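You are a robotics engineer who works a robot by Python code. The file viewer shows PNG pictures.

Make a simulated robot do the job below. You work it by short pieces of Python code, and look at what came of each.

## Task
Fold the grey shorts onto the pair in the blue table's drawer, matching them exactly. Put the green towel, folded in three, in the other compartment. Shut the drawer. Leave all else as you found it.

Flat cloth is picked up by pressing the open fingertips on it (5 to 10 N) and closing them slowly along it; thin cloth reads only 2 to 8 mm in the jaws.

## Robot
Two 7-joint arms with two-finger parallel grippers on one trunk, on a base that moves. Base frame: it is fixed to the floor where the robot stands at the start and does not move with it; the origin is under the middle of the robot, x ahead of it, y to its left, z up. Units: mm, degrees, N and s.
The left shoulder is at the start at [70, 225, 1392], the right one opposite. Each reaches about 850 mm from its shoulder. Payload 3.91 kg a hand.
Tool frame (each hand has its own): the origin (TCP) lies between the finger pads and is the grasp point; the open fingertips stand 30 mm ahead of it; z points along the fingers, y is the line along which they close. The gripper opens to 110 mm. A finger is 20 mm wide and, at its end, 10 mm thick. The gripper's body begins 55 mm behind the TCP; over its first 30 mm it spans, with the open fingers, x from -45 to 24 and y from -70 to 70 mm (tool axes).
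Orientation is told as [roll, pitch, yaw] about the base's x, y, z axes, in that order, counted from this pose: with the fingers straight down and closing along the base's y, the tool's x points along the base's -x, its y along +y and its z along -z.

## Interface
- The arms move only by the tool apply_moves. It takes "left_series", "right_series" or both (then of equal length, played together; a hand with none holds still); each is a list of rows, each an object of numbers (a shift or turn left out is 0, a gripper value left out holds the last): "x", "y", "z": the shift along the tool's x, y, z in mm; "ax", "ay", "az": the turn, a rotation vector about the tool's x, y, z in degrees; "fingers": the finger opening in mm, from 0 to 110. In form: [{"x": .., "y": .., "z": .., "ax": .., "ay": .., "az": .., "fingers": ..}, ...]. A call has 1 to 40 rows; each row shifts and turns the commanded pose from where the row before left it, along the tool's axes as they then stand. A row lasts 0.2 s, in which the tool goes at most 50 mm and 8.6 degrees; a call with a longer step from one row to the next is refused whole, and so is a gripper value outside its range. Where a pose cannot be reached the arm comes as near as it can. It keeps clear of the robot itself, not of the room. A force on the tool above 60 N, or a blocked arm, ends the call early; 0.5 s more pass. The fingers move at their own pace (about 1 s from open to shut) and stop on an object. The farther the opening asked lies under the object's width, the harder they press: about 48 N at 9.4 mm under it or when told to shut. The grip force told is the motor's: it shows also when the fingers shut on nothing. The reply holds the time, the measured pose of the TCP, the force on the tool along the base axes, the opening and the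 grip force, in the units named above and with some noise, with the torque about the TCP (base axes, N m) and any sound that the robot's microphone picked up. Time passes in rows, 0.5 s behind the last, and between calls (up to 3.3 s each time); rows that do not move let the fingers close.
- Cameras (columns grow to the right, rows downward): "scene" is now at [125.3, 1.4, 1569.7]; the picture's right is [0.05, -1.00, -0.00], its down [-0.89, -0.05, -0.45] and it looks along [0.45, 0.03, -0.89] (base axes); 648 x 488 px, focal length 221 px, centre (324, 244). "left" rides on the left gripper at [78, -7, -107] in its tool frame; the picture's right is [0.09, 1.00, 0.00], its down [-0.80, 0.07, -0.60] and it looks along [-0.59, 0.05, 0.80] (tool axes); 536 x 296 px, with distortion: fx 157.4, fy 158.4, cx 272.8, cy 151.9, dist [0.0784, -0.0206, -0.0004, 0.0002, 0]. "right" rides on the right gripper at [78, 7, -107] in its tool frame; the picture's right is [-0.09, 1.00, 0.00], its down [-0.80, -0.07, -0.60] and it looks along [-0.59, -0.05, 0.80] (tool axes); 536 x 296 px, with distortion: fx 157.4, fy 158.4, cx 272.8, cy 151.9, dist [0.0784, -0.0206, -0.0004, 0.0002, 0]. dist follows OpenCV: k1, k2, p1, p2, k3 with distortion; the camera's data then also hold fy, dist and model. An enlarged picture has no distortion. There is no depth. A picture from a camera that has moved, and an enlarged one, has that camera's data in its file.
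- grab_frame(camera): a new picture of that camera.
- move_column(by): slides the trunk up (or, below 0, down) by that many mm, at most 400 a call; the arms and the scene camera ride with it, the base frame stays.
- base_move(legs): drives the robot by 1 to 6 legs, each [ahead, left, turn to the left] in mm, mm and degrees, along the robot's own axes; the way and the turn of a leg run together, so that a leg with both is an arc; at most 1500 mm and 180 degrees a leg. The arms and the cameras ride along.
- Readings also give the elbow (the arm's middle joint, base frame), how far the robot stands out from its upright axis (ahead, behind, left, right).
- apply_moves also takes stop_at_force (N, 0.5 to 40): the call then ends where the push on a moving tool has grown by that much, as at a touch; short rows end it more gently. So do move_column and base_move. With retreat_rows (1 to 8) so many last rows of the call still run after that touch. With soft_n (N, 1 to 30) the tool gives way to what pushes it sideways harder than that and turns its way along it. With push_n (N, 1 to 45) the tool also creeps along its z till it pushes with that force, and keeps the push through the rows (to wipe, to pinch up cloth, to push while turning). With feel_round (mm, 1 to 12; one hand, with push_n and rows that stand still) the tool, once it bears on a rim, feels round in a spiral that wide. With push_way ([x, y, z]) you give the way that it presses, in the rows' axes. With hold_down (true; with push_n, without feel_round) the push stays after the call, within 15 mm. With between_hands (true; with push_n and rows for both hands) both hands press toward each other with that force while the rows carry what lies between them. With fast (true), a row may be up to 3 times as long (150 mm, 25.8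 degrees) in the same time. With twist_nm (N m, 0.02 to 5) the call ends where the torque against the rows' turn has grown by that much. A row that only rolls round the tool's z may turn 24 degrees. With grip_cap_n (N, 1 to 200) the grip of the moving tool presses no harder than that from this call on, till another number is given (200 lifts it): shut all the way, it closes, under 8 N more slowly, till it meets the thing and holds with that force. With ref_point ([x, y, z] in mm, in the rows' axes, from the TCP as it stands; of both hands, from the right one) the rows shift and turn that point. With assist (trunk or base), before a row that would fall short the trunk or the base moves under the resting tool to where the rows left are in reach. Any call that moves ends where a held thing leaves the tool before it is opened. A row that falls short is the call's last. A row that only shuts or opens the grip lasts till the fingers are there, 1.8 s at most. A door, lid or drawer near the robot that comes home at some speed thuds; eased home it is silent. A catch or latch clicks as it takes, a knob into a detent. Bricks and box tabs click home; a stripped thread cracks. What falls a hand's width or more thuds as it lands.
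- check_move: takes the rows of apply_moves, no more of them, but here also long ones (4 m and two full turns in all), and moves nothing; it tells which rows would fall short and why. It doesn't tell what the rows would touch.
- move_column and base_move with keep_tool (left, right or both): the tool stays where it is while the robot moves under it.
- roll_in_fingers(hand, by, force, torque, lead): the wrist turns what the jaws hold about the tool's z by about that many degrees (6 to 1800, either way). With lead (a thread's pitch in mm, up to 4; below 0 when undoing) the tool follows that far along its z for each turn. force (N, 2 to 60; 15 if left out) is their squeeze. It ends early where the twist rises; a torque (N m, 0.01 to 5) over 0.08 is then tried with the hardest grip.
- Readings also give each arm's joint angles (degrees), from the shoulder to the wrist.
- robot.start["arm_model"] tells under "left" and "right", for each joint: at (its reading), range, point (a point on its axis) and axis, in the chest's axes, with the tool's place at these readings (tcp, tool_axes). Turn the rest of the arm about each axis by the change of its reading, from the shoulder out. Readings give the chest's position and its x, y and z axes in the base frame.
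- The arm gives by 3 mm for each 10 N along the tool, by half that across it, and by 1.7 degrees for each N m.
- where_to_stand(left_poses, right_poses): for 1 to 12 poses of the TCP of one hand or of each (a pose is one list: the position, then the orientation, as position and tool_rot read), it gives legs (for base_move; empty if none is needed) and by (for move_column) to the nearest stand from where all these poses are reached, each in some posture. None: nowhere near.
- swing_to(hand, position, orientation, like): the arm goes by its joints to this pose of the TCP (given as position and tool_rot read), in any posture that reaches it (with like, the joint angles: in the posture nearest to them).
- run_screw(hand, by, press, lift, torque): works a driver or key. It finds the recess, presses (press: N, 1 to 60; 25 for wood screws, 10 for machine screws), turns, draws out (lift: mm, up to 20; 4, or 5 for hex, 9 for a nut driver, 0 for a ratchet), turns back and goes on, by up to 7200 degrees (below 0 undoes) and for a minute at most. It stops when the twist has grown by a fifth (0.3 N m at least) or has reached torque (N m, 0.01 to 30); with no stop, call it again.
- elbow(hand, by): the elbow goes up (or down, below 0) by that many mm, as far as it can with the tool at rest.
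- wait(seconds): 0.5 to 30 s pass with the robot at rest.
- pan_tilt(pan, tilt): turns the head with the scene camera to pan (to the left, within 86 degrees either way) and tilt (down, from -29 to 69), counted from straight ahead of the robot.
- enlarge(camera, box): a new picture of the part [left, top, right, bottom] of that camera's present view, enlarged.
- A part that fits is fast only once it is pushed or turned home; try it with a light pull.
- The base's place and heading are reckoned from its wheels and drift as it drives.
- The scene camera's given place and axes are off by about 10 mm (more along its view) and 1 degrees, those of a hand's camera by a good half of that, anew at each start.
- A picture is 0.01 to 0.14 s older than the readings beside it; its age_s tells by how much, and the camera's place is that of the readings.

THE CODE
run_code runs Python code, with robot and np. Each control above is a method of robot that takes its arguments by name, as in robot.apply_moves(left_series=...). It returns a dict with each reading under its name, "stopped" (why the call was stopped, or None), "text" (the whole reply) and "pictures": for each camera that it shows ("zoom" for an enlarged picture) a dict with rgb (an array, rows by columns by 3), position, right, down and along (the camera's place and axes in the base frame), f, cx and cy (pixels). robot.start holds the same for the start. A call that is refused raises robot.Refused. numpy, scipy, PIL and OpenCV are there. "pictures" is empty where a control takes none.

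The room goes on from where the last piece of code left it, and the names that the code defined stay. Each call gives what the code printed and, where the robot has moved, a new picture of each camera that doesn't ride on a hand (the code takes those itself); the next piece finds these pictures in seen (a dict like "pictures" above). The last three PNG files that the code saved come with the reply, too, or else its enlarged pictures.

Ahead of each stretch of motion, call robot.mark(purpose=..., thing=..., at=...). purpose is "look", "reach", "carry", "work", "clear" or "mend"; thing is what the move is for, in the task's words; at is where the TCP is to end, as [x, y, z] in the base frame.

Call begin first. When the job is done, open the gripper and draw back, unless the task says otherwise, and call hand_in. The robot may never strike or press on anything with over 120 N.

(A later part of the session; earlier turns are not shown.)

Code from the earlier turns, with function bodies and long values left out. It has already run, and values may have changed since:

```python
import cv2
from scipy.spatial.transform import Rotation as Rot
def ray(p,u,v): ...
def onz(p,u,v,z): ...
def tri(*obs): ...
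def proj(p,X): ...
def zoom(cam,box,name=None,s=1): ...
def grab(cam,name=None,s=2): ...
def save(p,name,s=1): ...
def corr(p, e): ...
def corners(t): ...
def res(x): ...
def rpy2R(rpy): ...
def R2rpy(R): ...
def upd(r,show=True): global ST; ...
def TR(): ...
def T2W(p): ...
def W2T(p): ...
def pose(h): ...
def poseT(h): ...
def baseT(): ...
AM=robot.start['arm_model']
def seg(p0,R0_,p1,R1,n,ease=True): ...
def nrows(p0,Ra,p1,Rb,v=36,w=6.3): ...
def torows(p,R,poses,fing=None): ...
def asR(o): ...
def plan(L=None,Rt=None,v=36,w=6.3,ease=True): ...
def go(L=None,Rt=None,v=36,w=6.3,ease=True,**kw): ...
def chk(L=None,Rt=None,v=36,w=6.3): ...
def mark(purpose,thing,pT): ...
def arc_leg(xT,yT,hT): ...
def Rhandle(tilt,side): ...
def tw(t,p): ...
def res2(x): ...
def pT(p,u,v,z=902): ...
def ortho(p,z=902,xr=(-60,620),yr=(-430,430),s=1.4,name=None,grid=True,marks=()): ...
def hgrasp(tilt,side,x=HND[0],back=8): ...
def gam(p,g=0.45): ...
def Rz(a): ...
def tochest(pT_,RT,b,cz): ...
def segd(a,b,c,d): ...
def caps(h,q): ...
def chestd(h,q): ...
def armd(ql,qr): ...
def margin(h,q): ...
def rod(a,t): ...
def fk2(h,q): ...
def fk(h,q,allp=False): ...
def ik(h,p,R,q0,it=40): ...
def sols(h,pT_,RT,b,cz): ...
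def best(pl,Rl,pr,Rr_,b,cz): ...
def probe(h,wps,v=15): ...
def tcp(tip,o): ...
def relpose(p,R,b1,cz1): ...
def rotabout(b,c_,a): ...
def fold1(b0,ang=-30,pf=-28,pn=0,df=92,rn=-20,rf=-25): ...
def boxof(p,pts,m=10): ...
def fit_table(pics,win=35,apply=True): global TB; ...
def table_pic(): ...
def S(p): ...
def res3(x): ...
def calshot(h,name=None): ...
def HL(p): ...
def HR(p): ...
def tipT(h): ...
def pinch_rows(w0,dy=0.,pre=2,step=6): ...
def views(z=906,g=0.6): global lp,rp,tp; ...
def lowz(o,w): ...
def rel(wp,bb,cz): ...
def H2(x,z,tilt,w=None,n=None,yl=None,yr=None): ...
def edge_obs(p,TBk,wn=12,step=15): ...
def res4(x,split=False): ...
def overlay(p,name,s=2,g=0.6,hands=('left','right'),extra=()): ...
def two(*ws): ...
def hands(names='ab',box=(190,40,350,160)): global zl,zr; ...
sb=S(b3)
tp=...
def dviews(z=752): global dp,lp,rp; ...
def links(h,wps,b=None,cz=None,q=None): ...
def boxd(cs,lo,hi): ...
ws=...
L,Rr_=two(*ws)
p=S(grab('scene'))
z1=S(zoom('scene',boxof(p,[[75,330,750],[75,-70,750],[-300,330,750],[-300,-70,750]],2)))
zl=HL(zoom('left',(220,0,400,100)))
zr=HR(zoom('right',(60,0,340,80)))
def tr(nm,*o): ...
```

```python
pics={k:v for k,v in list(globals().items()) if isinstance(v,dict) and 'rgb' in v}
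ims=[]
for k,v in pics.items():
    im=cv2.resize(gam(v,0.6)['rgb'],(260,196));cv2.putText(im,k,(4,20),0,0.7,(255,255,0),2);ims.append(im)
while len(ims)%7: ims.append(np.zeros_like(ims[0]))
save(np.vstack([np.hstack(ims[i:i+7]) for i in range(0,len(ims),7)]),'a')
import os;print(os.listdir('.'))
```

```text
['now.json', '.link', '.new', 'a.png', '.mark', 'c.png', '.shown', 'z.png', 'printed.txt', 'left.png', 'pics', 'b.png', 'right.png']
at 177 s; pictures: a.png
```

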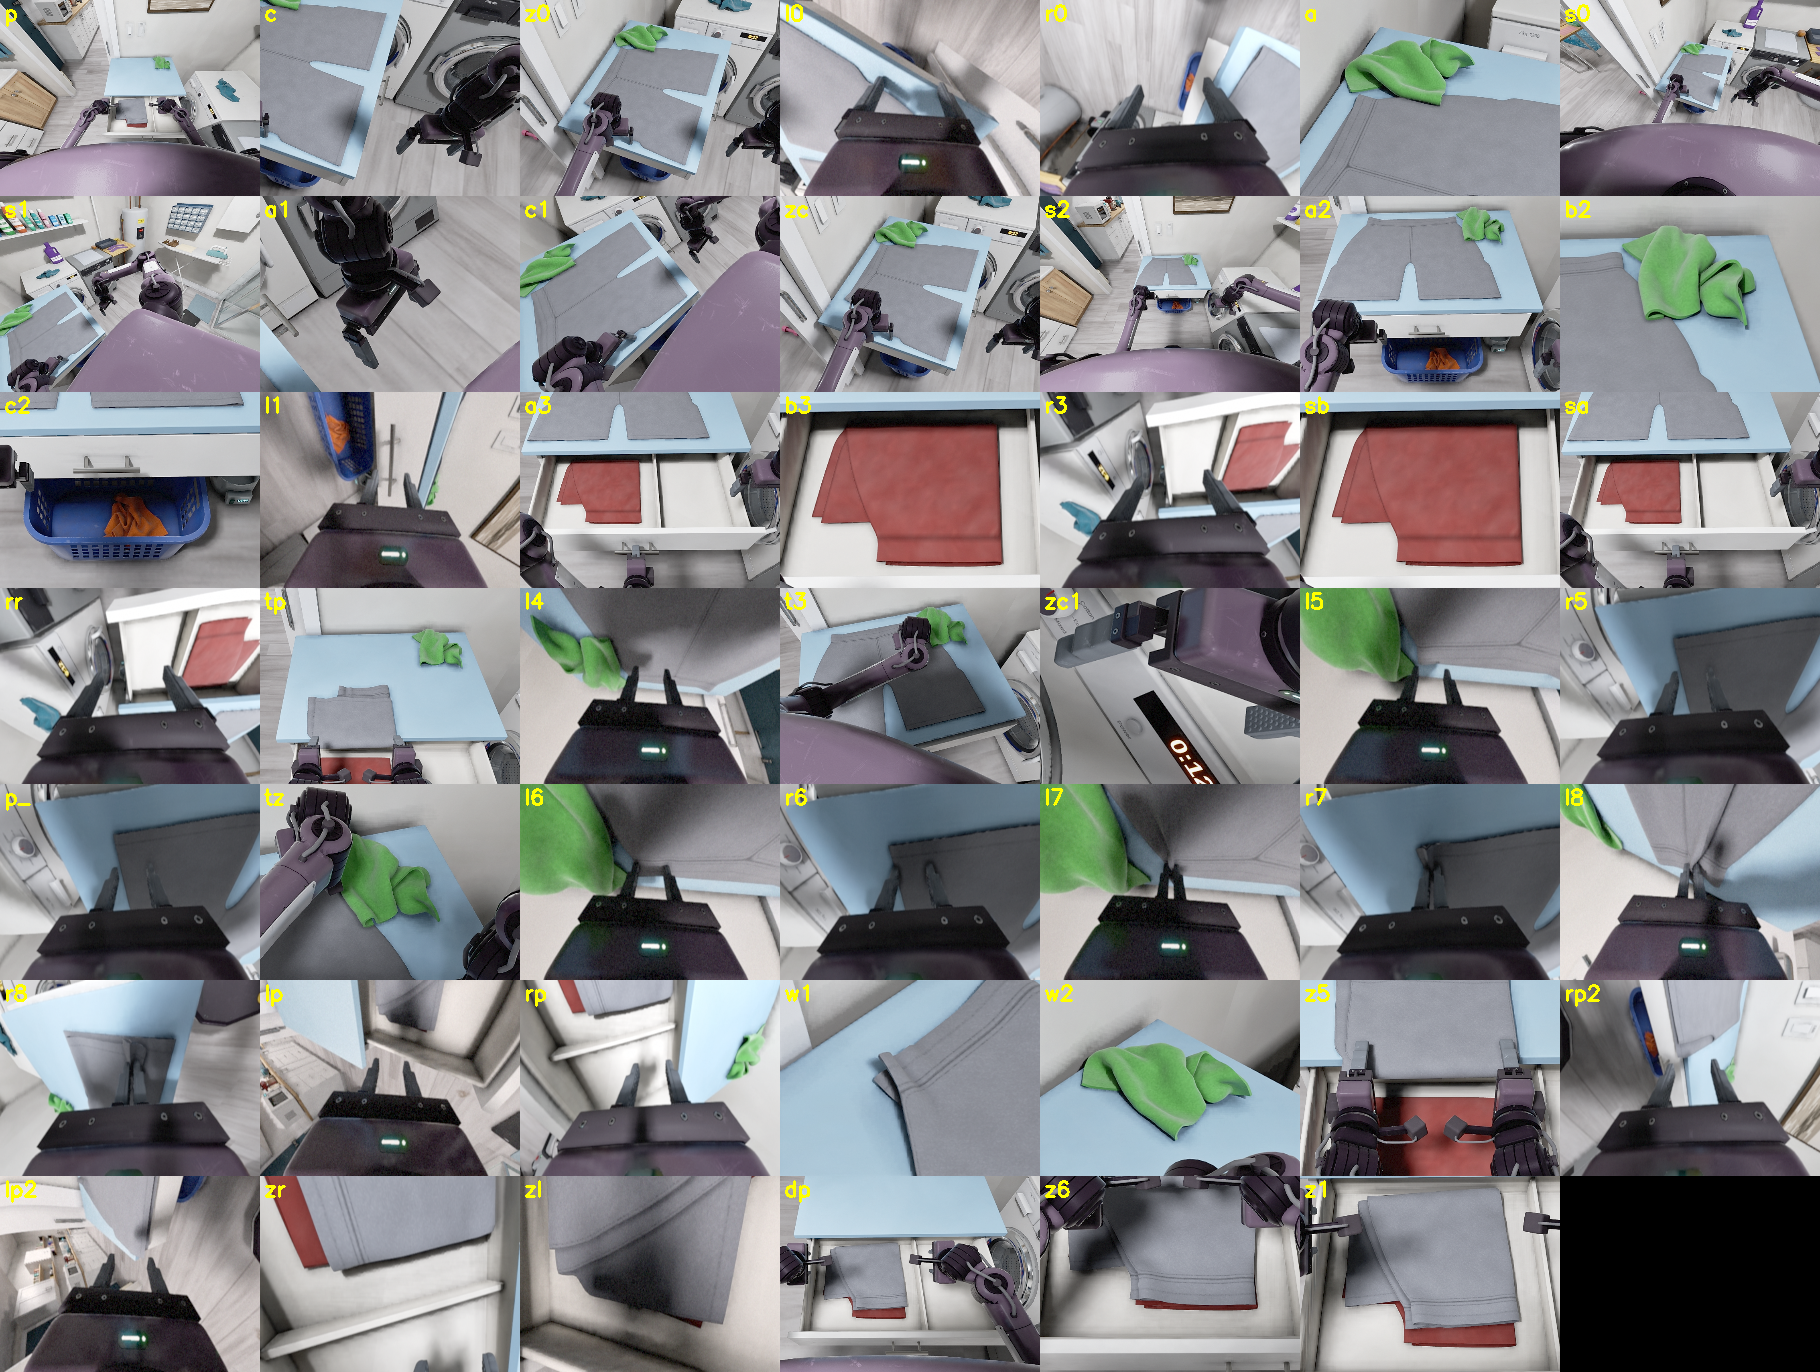

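```python
_=ortho(gam(tp,0.7),z=908,xr=(-80,300),yr=(-100,380),s=2.2,name='a')
save(gam(sb,0.7),'b',2)
_=ortho(gam(z1,0.7),z=757,xr=(-300,80),yr=(-100,380),s=2.2,name='c')
```

```text
at 177 s; pictures: a.png, b.png, c.png
```

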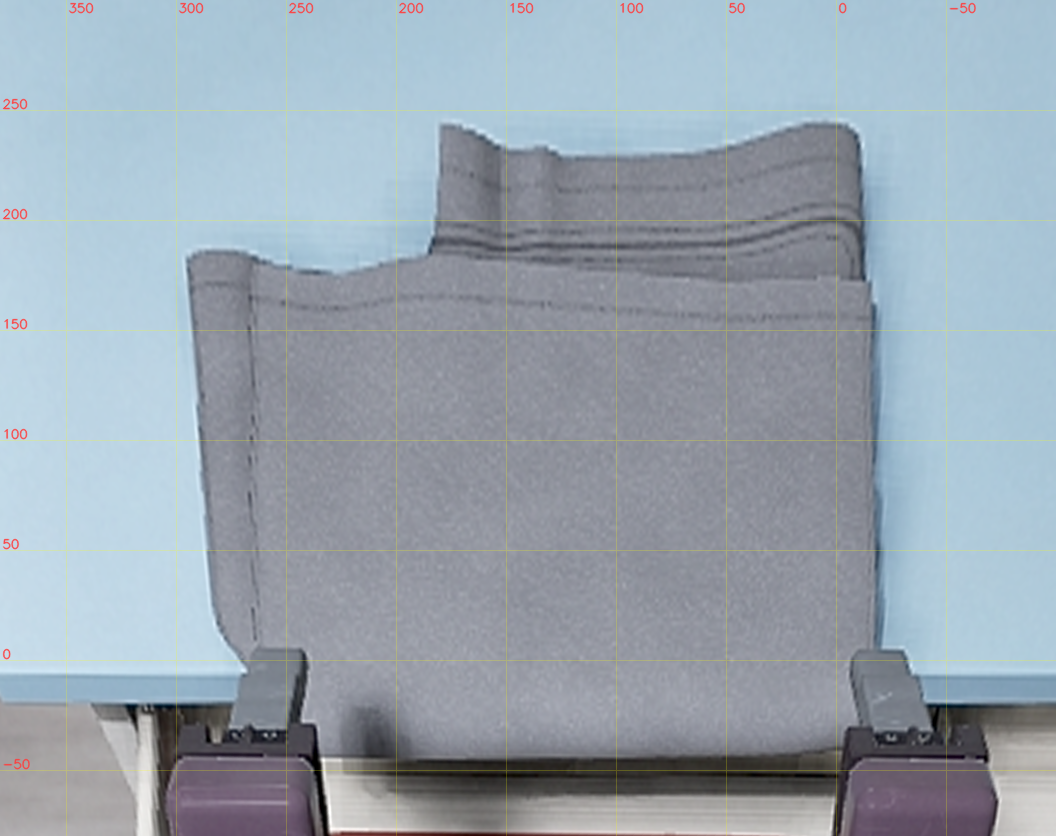

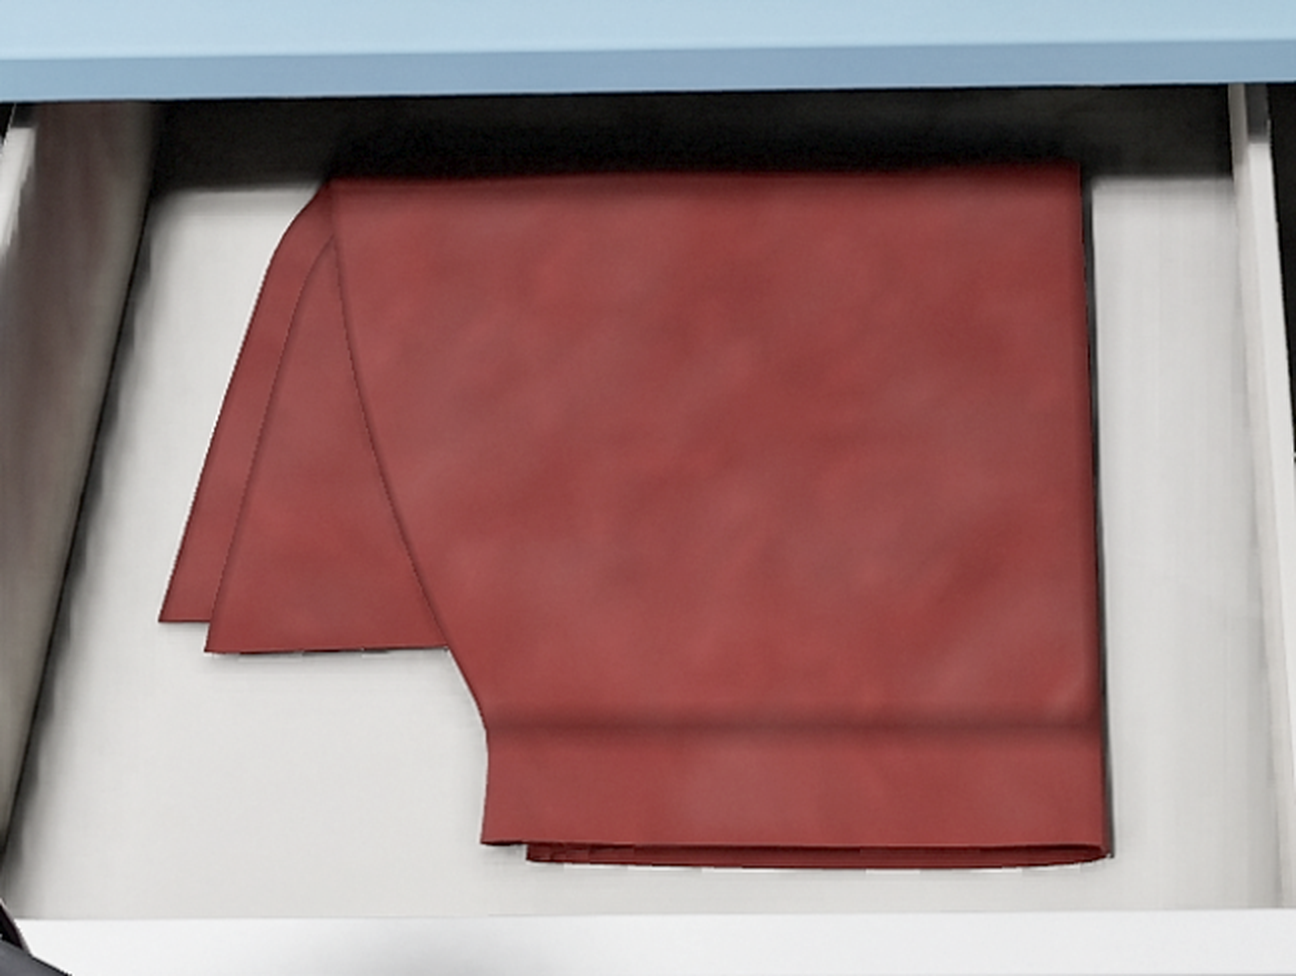

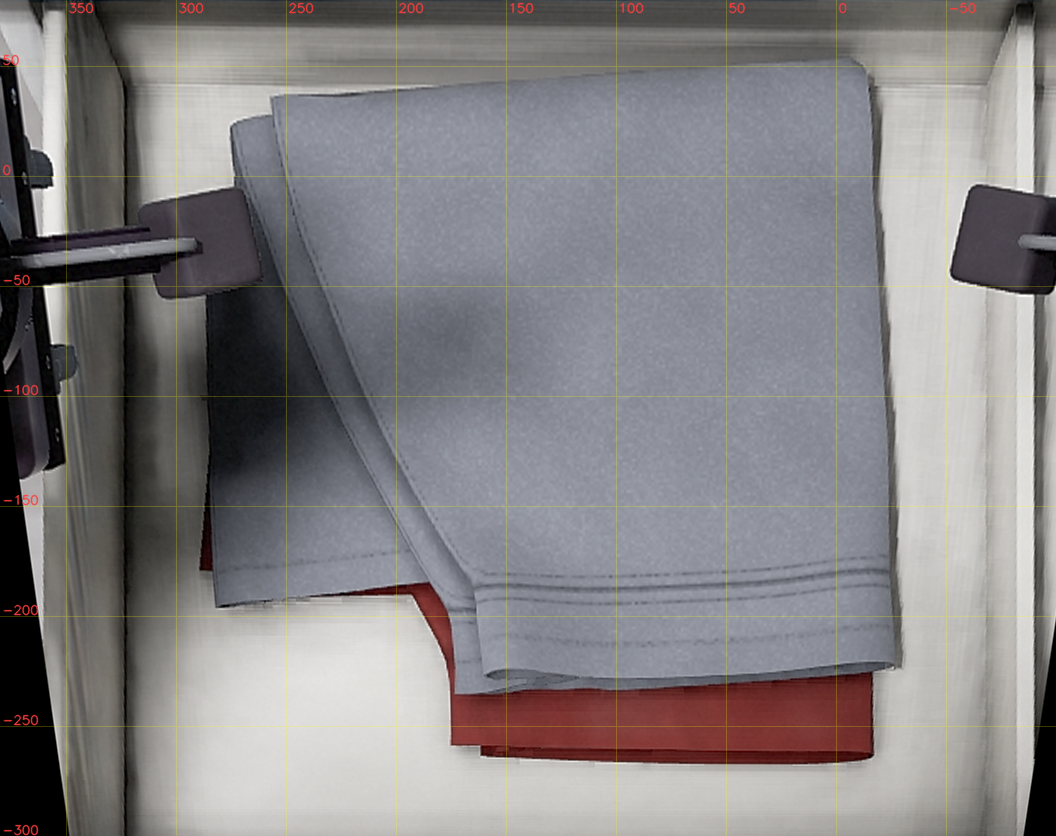

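```python
def Rcam(yaw,tilt=90,lean=None):
    """fingers down (tilt from horizontal, leaning toward azimuth lean, default +x); camera (tool x) toward azimuth yaw"""
    x=np.array([np.cos(np.radians(yaw)),np.sin(np.radians(yaw)),0]);z=np.array([0,0,-1.]);R=np.c_[x,np.cross(z,x),z]
    a=np.radians(0 if lean is None else lean);ax=np.array([np.sin(a),-np.cos(a),0])
    return Rot.from_rotvec(ax*np.radians(90-tilt)).as_matrix()@R
print(Rcam(90,62).round(2),Rhandle(62,1).round(2))
oR=Rcam(2.5,84);oL=Rhandle(80,-1)
Rr_=[tcp([-190,40,850],Rcam(15,80))+(88,),tcp([-209,66,790],oR)+(None,),tcp([-208,66,757],oR)+(None,)]
L=[tcp([-150,265,850],Rhandle(75,-1))+(0,),tcp([-150,248,790],oL)+(None,),tcp([-148,248,753],oL)+(None,)]
chk(L,Rr_)
for h,W in(('left',L),('right',Rr_+[tcp([-238,71,753],Rcam(0,84))])):
    for q,e,cs in links(h,W):
        print(h,q.round(),round(e,1),'front',boxd(cs,(-348,-375,720),(-328,375,872)),'slab',boxd(cs,(0,-391,876),(587,391,900)),'side',boxd(cs,(-330,328,720),(50,342,865)),'div',boxd(cs,(-330,-80,720),(50,-70,800)))
print(AM['right']['range'])
```

```text
[[ 0.    0.88  0.47]
 [ 1.   -0.    0.  ]
 [ 0.    0.47 -0.88]] [[ 0.    0.88  0.47]
 [ 1.   -0.    0.  ]
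 [ 0.    0.47 -0.88]]
18 rows: right hand would fall short: row 18 (row 18: the arm would meet the robot's body; short by 12.0 mm and 0.0 degrees; another posture of the arm reaches the last pose; with assist the robot looks for a place from which the rows are in reach)
left [ -2.  15. -22.  93. -23. -71. 137.] 0.0 front 91 slab 110 side 43 div 291
left [  4.  12. -26.  78. -20. -66. 136.] 0.2 front 82 slab 88 side 43 div 247
left [  7.  11. -30.  69. -17. -60. 135.] 0.1 front 83 slab 87 side 32 div 232
right [ -6.   2. -30.  94.  27. -77. 168.] 0.0 front 97 slab 147 side 223 div 105
right [ -6.  -8. -26.  79.  36. -68. 168.] 0.0 front 65 slab 126 side 183 div 93
right [ -5. -12. -21.  72.  32. -62. 168.] 0.0 front 59 slab 121 side 182 div 72
right [-10. -12. -22.  75.  35. -60. 168.] 0.0 front 29 slab 151 side 177 div 74
[[-66.0, 170.0], [-23.0, 147.0], [-147.0, 147.0], [2.0, 144.0], [-84.0, 84.0], [-115.0, 115.0], [-172.0, 172.0]]
at 177 s; pictures: scene
```

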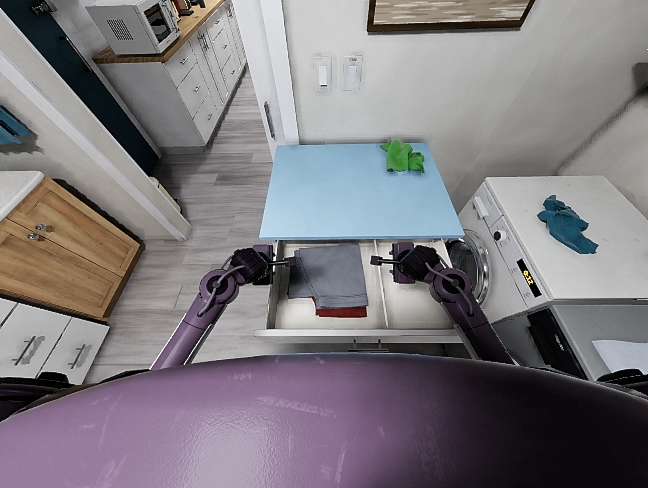

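```python
oR=Rcam(182.5,81,180);oL=Rhandle(80,-1)
Rr_=[tcp([-195,45,850],Rcam(165,88,180))+(88,),tcp([-208,66,790],oR)+(None,),tcp([-208,66,757],oR)+(None,)]
L=[tcp([-150,265,850],Rhandle(75,-1))+(0,),tcp([-150,248,790],oL)+(None,),tcp([-148,248,753],oL)+(None,)]
chk(L,Rr_)
R2=Rr_+[tcp([-238,71,753],Rcam(180,81,180))+(None,)]
chk(L+[None],R2)
qs={}
for h,W in(('left',L+[L[-1]]),('right',R2)):
    qs[h]=links(h,W)
    for q,e,cs in qs[h]:
        print(h,q.round(),round(e,1),'front',boxd(cs,(-348,-375,720),(-328,375,872)),'slab',boxd(cs,(0,-391,876),(587,391,900)),'side',boxd(cs,(-330,328,720),(50,342,865)),'div',boxd(cs,(-330,-80,720),(50,-70,800)))
print([round(armd(a[0],b_[0])) for a,b_ in zip(qs['left'],qs['right'])])
```

```text
18 rows: every row is in reach
19 rows: every row is in reach
left [ -2.  15. -22.  93. -23. -71. 137.] 0.0 front 91 slab 110 side 43 div 291
left [  4.  12. -26.  78. -20. -66. 136.] 0.2 front 82 slab 88 side 43 div 247
left [  7.  11. -30.  69. -17. -60. 135.] 0.1 front 83 slab 87 side 32 div 232
left [  7.  11. -30.  69. -17. -60. 135.] 0.1 front 83 slab 87 side 32 div 232
right [ 10.   1. -16.  78. -72. -85. 103.] 0.0 front 110 slab 152 side 219 div 110
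right [ 20.   4. -32.  58. -66. -70.  89.] 0.0 front 69 slab 140 side 183 div 92
right [ 22.   4. -37.  51. -56. -64.  83.] 0.2 front 49 slab 135 side 182 div 72
right [ 17.   6. -38.  57. -56. -65.  87.] 0.0 front 21 slab 164 side 177 div 74
[45, 13, 12, 24]
at 177 s; pictures: scene
```

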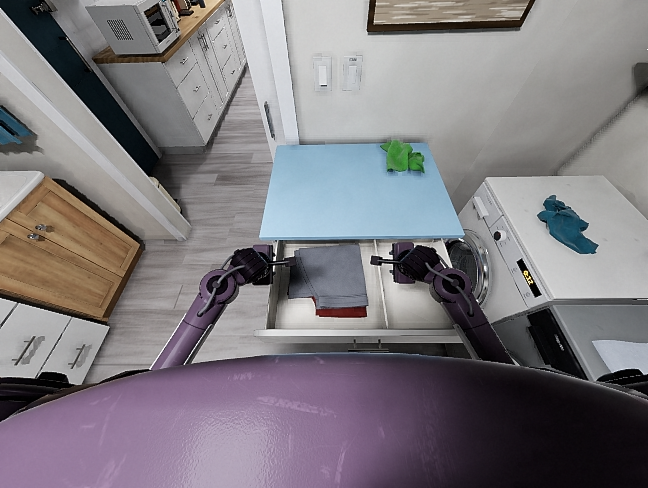

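```python
L=[tcp([-128,275,850],Rhandle(75,-1))+(0,),tcp([-120,257,790],oL)+(None,),tcp([-118,257,753],oL)+(None,)]
Rr_=[tcp([-195,45,850],Rcam(165,88,180))+(88,),tcp([-208,64,790],oR)+(None,),tcp([-208,64,757],oR)+(None,)]
chk(L,Rr_)
print([round(armd(a[0],b_[0])) for a,b_ in zip(links('left',L),links('right',Rr_))])
mark('reach','grey shorts (waistband, to square them on the red pair)',Rr_[-1][0])
go(L,Rr_)
dviews()
```

```text
18 rows: every row is in reach
[56, 35, 35]
t 180.8 stopped: None | base [397.7, -835.6, 71.9] chest z 1405.2 out [520.0, 260.0, 340.0, 310.0]
   left T [-123.4  257.5  790.2] rpy [-10.2, 0.1, 161.6] F [-0.6, -0.7, 12.1] w 0.0 g 36.9 q [10.8, 10.1, -26.8, 65.1, -18.9, -59.8, 133.2]
   right T [-202.5   64.7  792.6] rpy [0.1, 8.6, 73.9] F [4.0, -2.0, 16.0] w 87.8 g 0.0 q [19.2, 3.8, -33.6, 54.7, -54.4, -68.0, 79.5]
   >> left joints allow a turn about the tool's z of: [360.0, -90.0]
   >> right joints allow a turn about the tool's z of: [150.0, -330.0]
[-118.11  257.44  760.67] [-207.01   64.56  762.94]
at 181 s; pictures: scene, a.png, b.png, c.png
```

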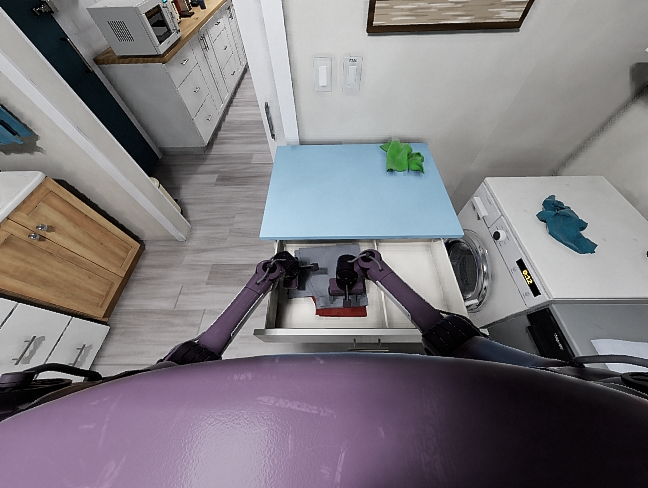

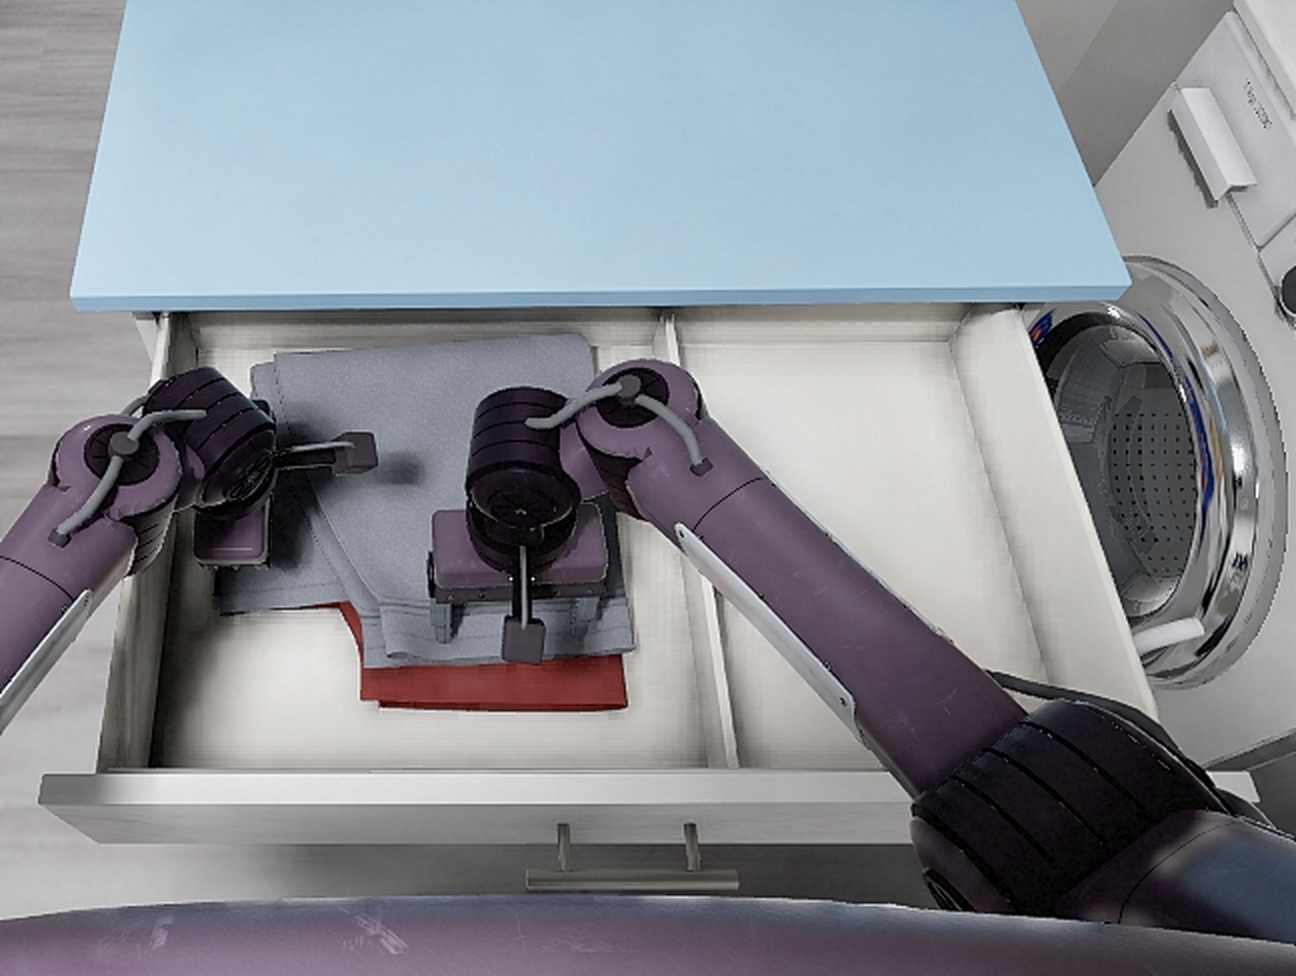

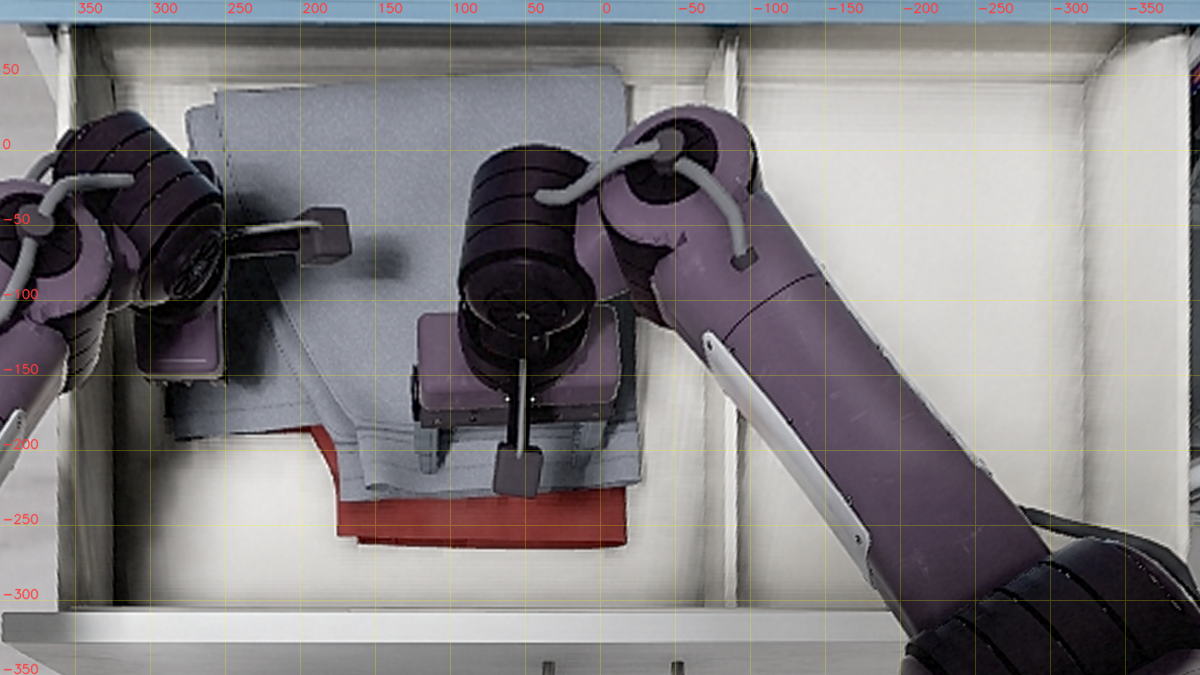

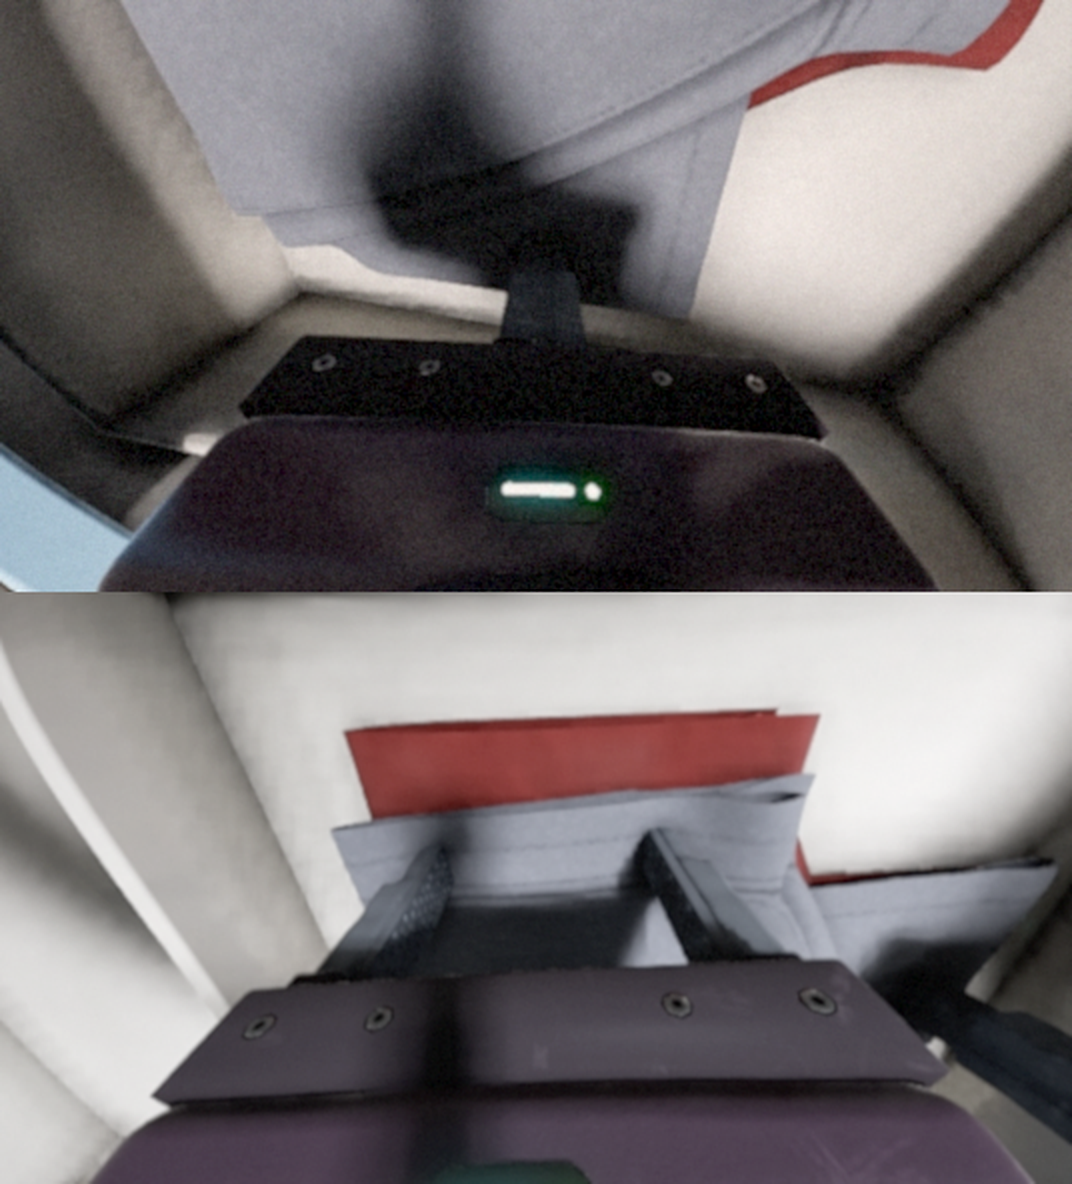

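```python
pR_,RR_=poseT('right')
tg=(pR_+[-30,5,0],Rz(-3)@RR_)
s=plan(None,[(None,None,None,4),tg+(None,6),(None,None,None,1)])
s['left_series']=[{} for _ in s['right_series']]
mark('work','grey shorts (square them on the red pair)',tg[0])
upd(robot.apply_moves(**s,push_n=4))
dviews()
```

```text
t 183.2 stopped: None | base [397.7, -835.6, 71.9] chest z 1404.3 out [520.0, 260.0, 340.0, 310.0]
   left T [-123.   257.3  790.8] rpy [-10.0, 0.0, 161.6] F [-0.5, -0.3, 3.5] w 0.0 g 36.9 q [10.1, 10.2, -26.6, 66.5, -18.9, -60.5, 133.3]
   right T [-231.6   69.1  793.9] rpy [0.2, 9.1, 70.8] F [2.7, 2.0, 2.5] w 87.8 g 0.2 q [13.1, 4.8, -32.0, 62.6, -56.0, -70.9, 84.4]
   >> left joints allow a turn about the tool's z of: [360.0, -90.0]
   >> right joints allow a turn about the tool's z of: [170.0, -340.0]
[-117.83  257.31  761.26] [-236.33   69.23  764.28]
at 183 s; pictures: scene, a.png, b.png, c.png
```

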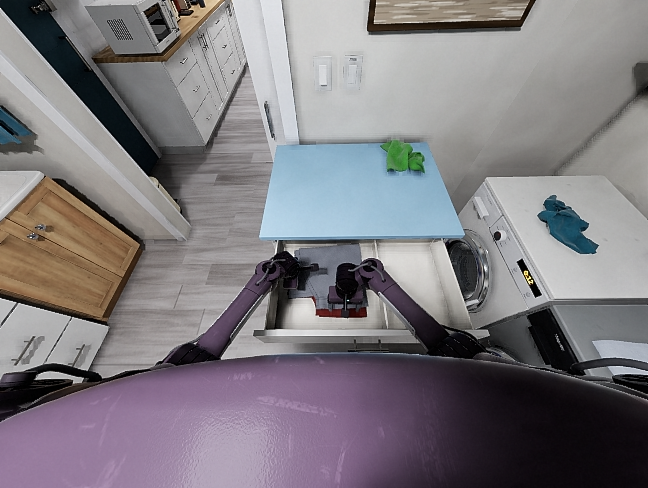

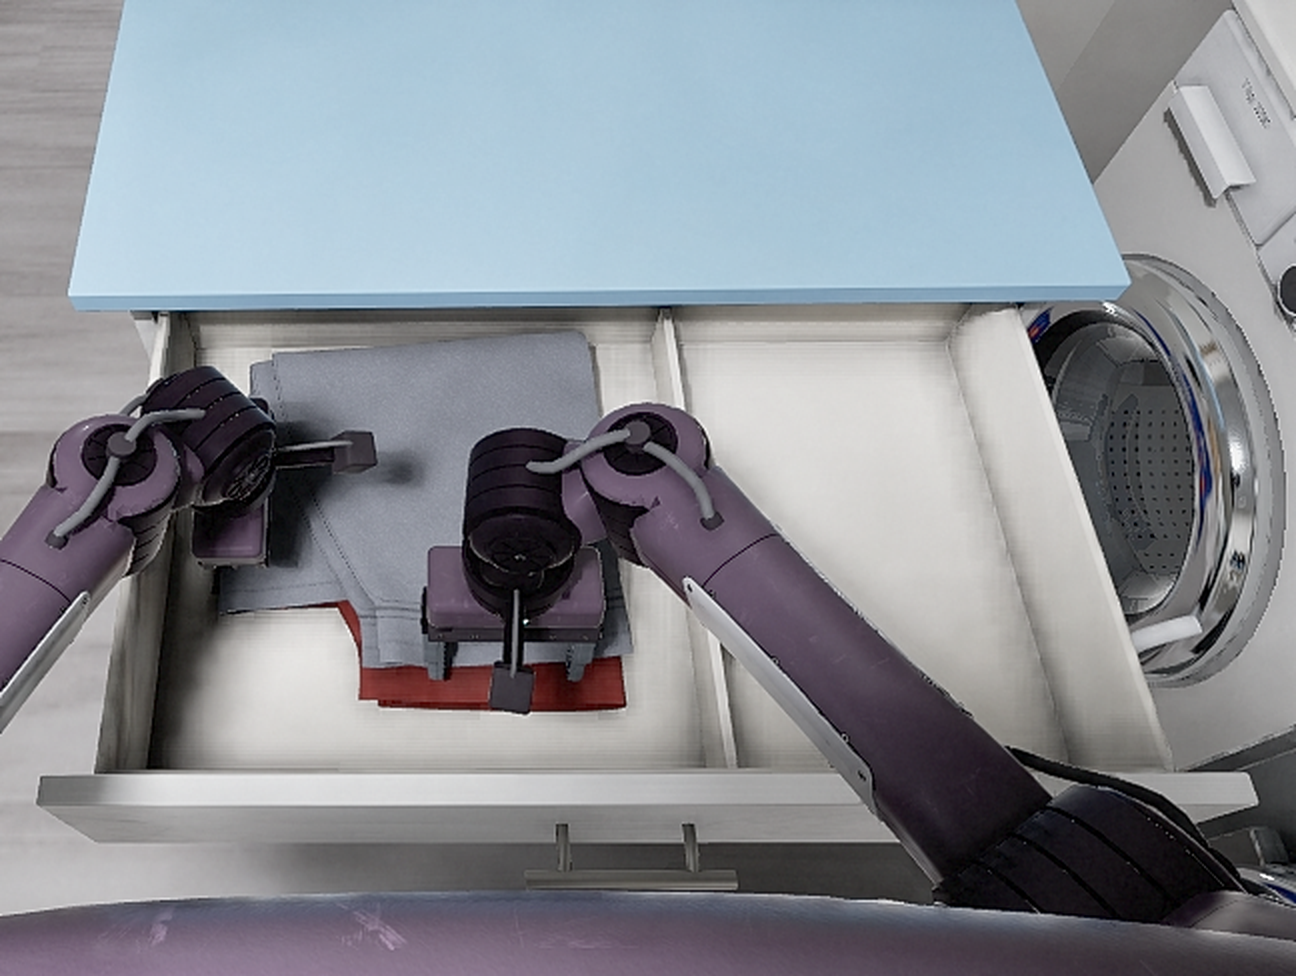

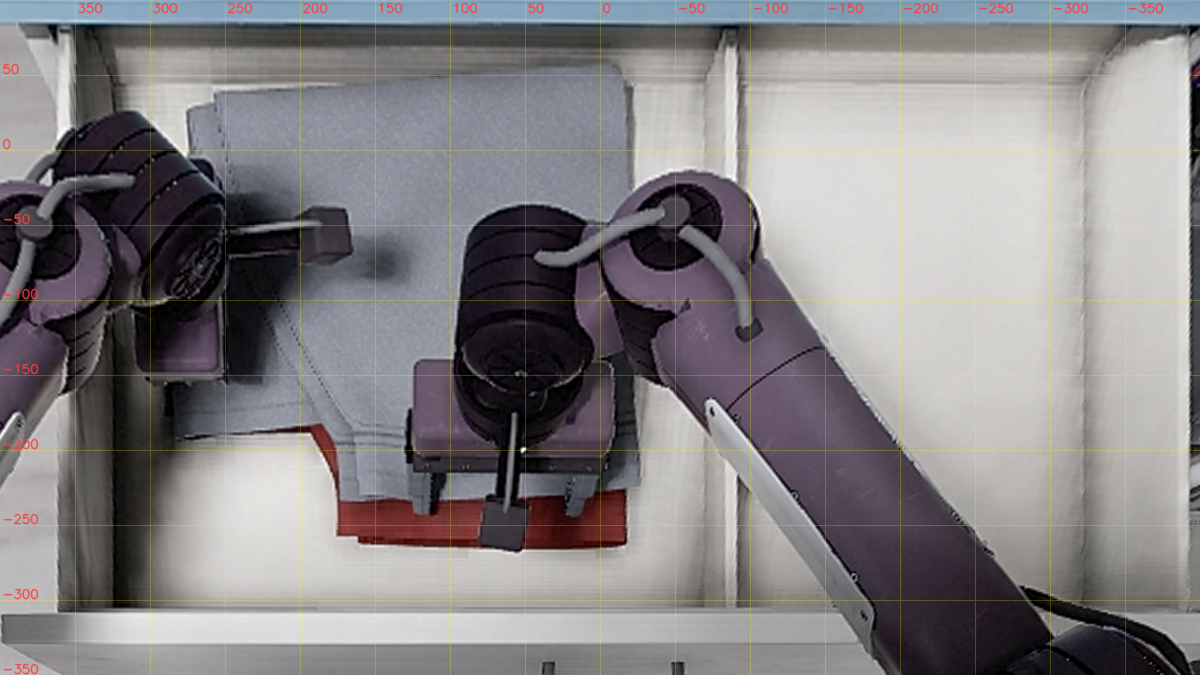

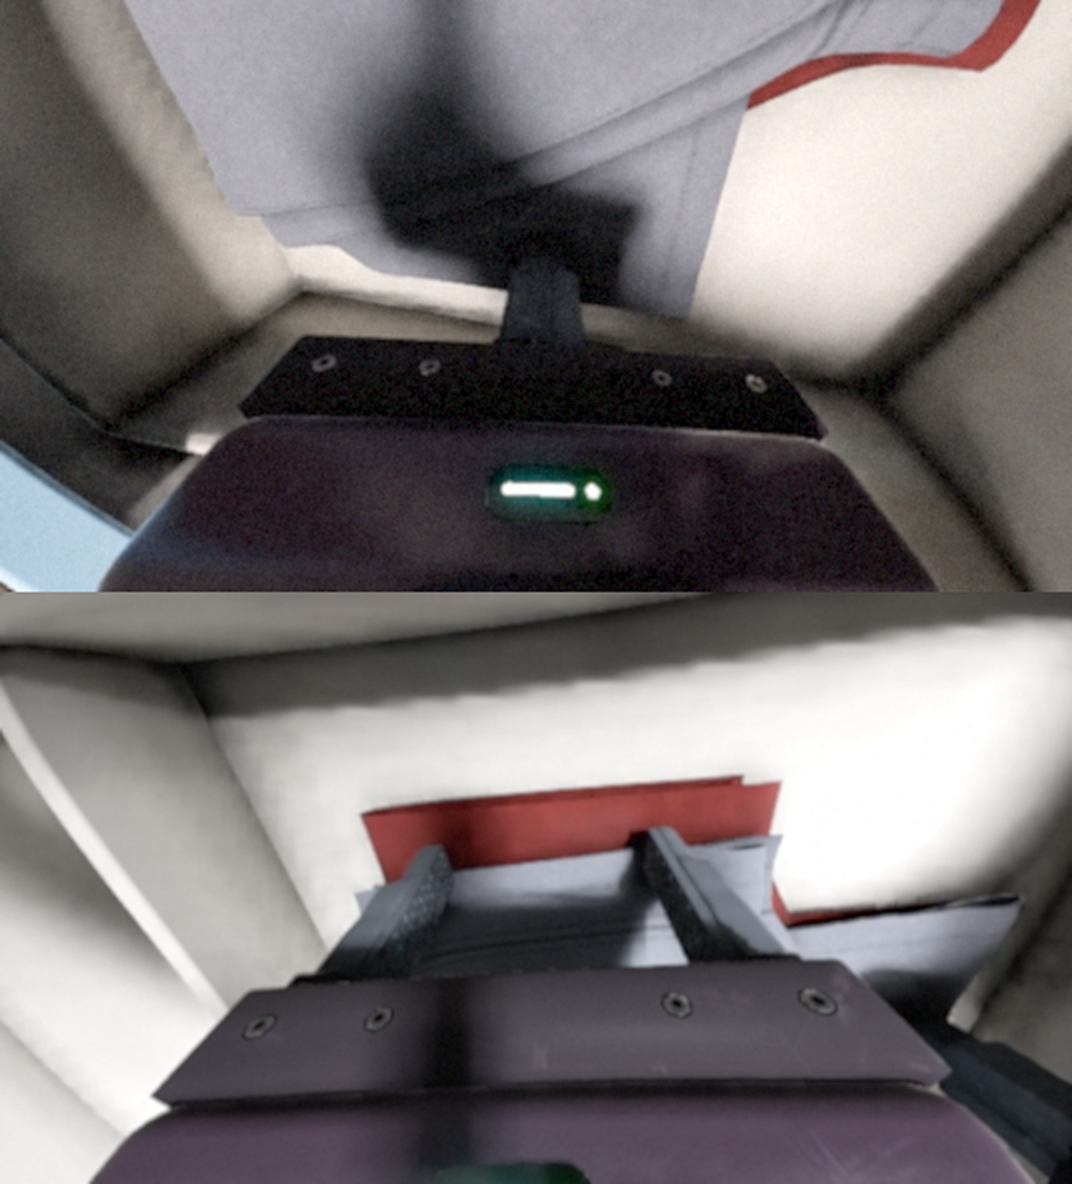

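```python
oS=Rot.from_euler('x',5,degrees=True).as_matrix()@Rcam(183,83,180);print(oS.round(2))
Rr_=[tcp([-234,60,792],Rcam(180,82,180))+(38,),tcp([-203,-17,797],oS)+(None,),tcp([-201,-19,767],oS)+(None,)]
chk(None,Rr_)
for q,e,cs in links('right',Rr_):
    print(q.round(),round(e,1),'front',boxd(cs,(-348,-375,720),(-328,375,872)),'div',boxd(cs,(-330,-80,720),(50,-70,800)))
mark('mend','grey shorts (side crease at the waist)',Rr_[-1][0])
go(None,Rr_)
dviews()
zr=HR(zoom('right',(190,60,350,170)));save(gam(zr,0.7),'b',2)
```

```text
[[-0.99 -0.05 -0.12]
 [-0.06  0.99  0.09]
 [ 0.12  0.09 -0.99]]
5 rows: every row is in reach
[ 11.   4. -27.  68. -63. -76.  87.] 0.0 front 53 div 90
[ 12.  11. -17.  68. -71. -68.  80.] 0.0 front 72 div 33
[ 14.  13. -22.  62. -61. -63.  73.] 0.1 front 54 div 27
t 184.8 stopped: None | base [397.7, -835.5, 71.9] chest z 1404.3 out [520.0, 260.0, 340.0, 350.0]
   left T [-123.1  257.1  790.8] rpy [-10.0, 0.0, 161.6] F [-0.8, -0.2, 3.5] w 0.0 g 37.5 q [10.1, 10.3, -26.6, 66.5, -18.9, -60.5, 133.3]
   right T [-196.9  -21.3  796.8] rpy [5.4, 6.7, 75.6] F [1.3, -0.4, 0.2] w 37.6 g 0.1 q [12.7, 12.8, -21.9, 63.9, -61.6, -63.2, 73.0]
   >> right joints allow a turn about the tool's z of: [190.0, -320.0]
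[-117.86  257.08  761.26] [-200.53  -18.73  767.14]
at 185 s; pictures: scene, a.png, c.png, b.png
```

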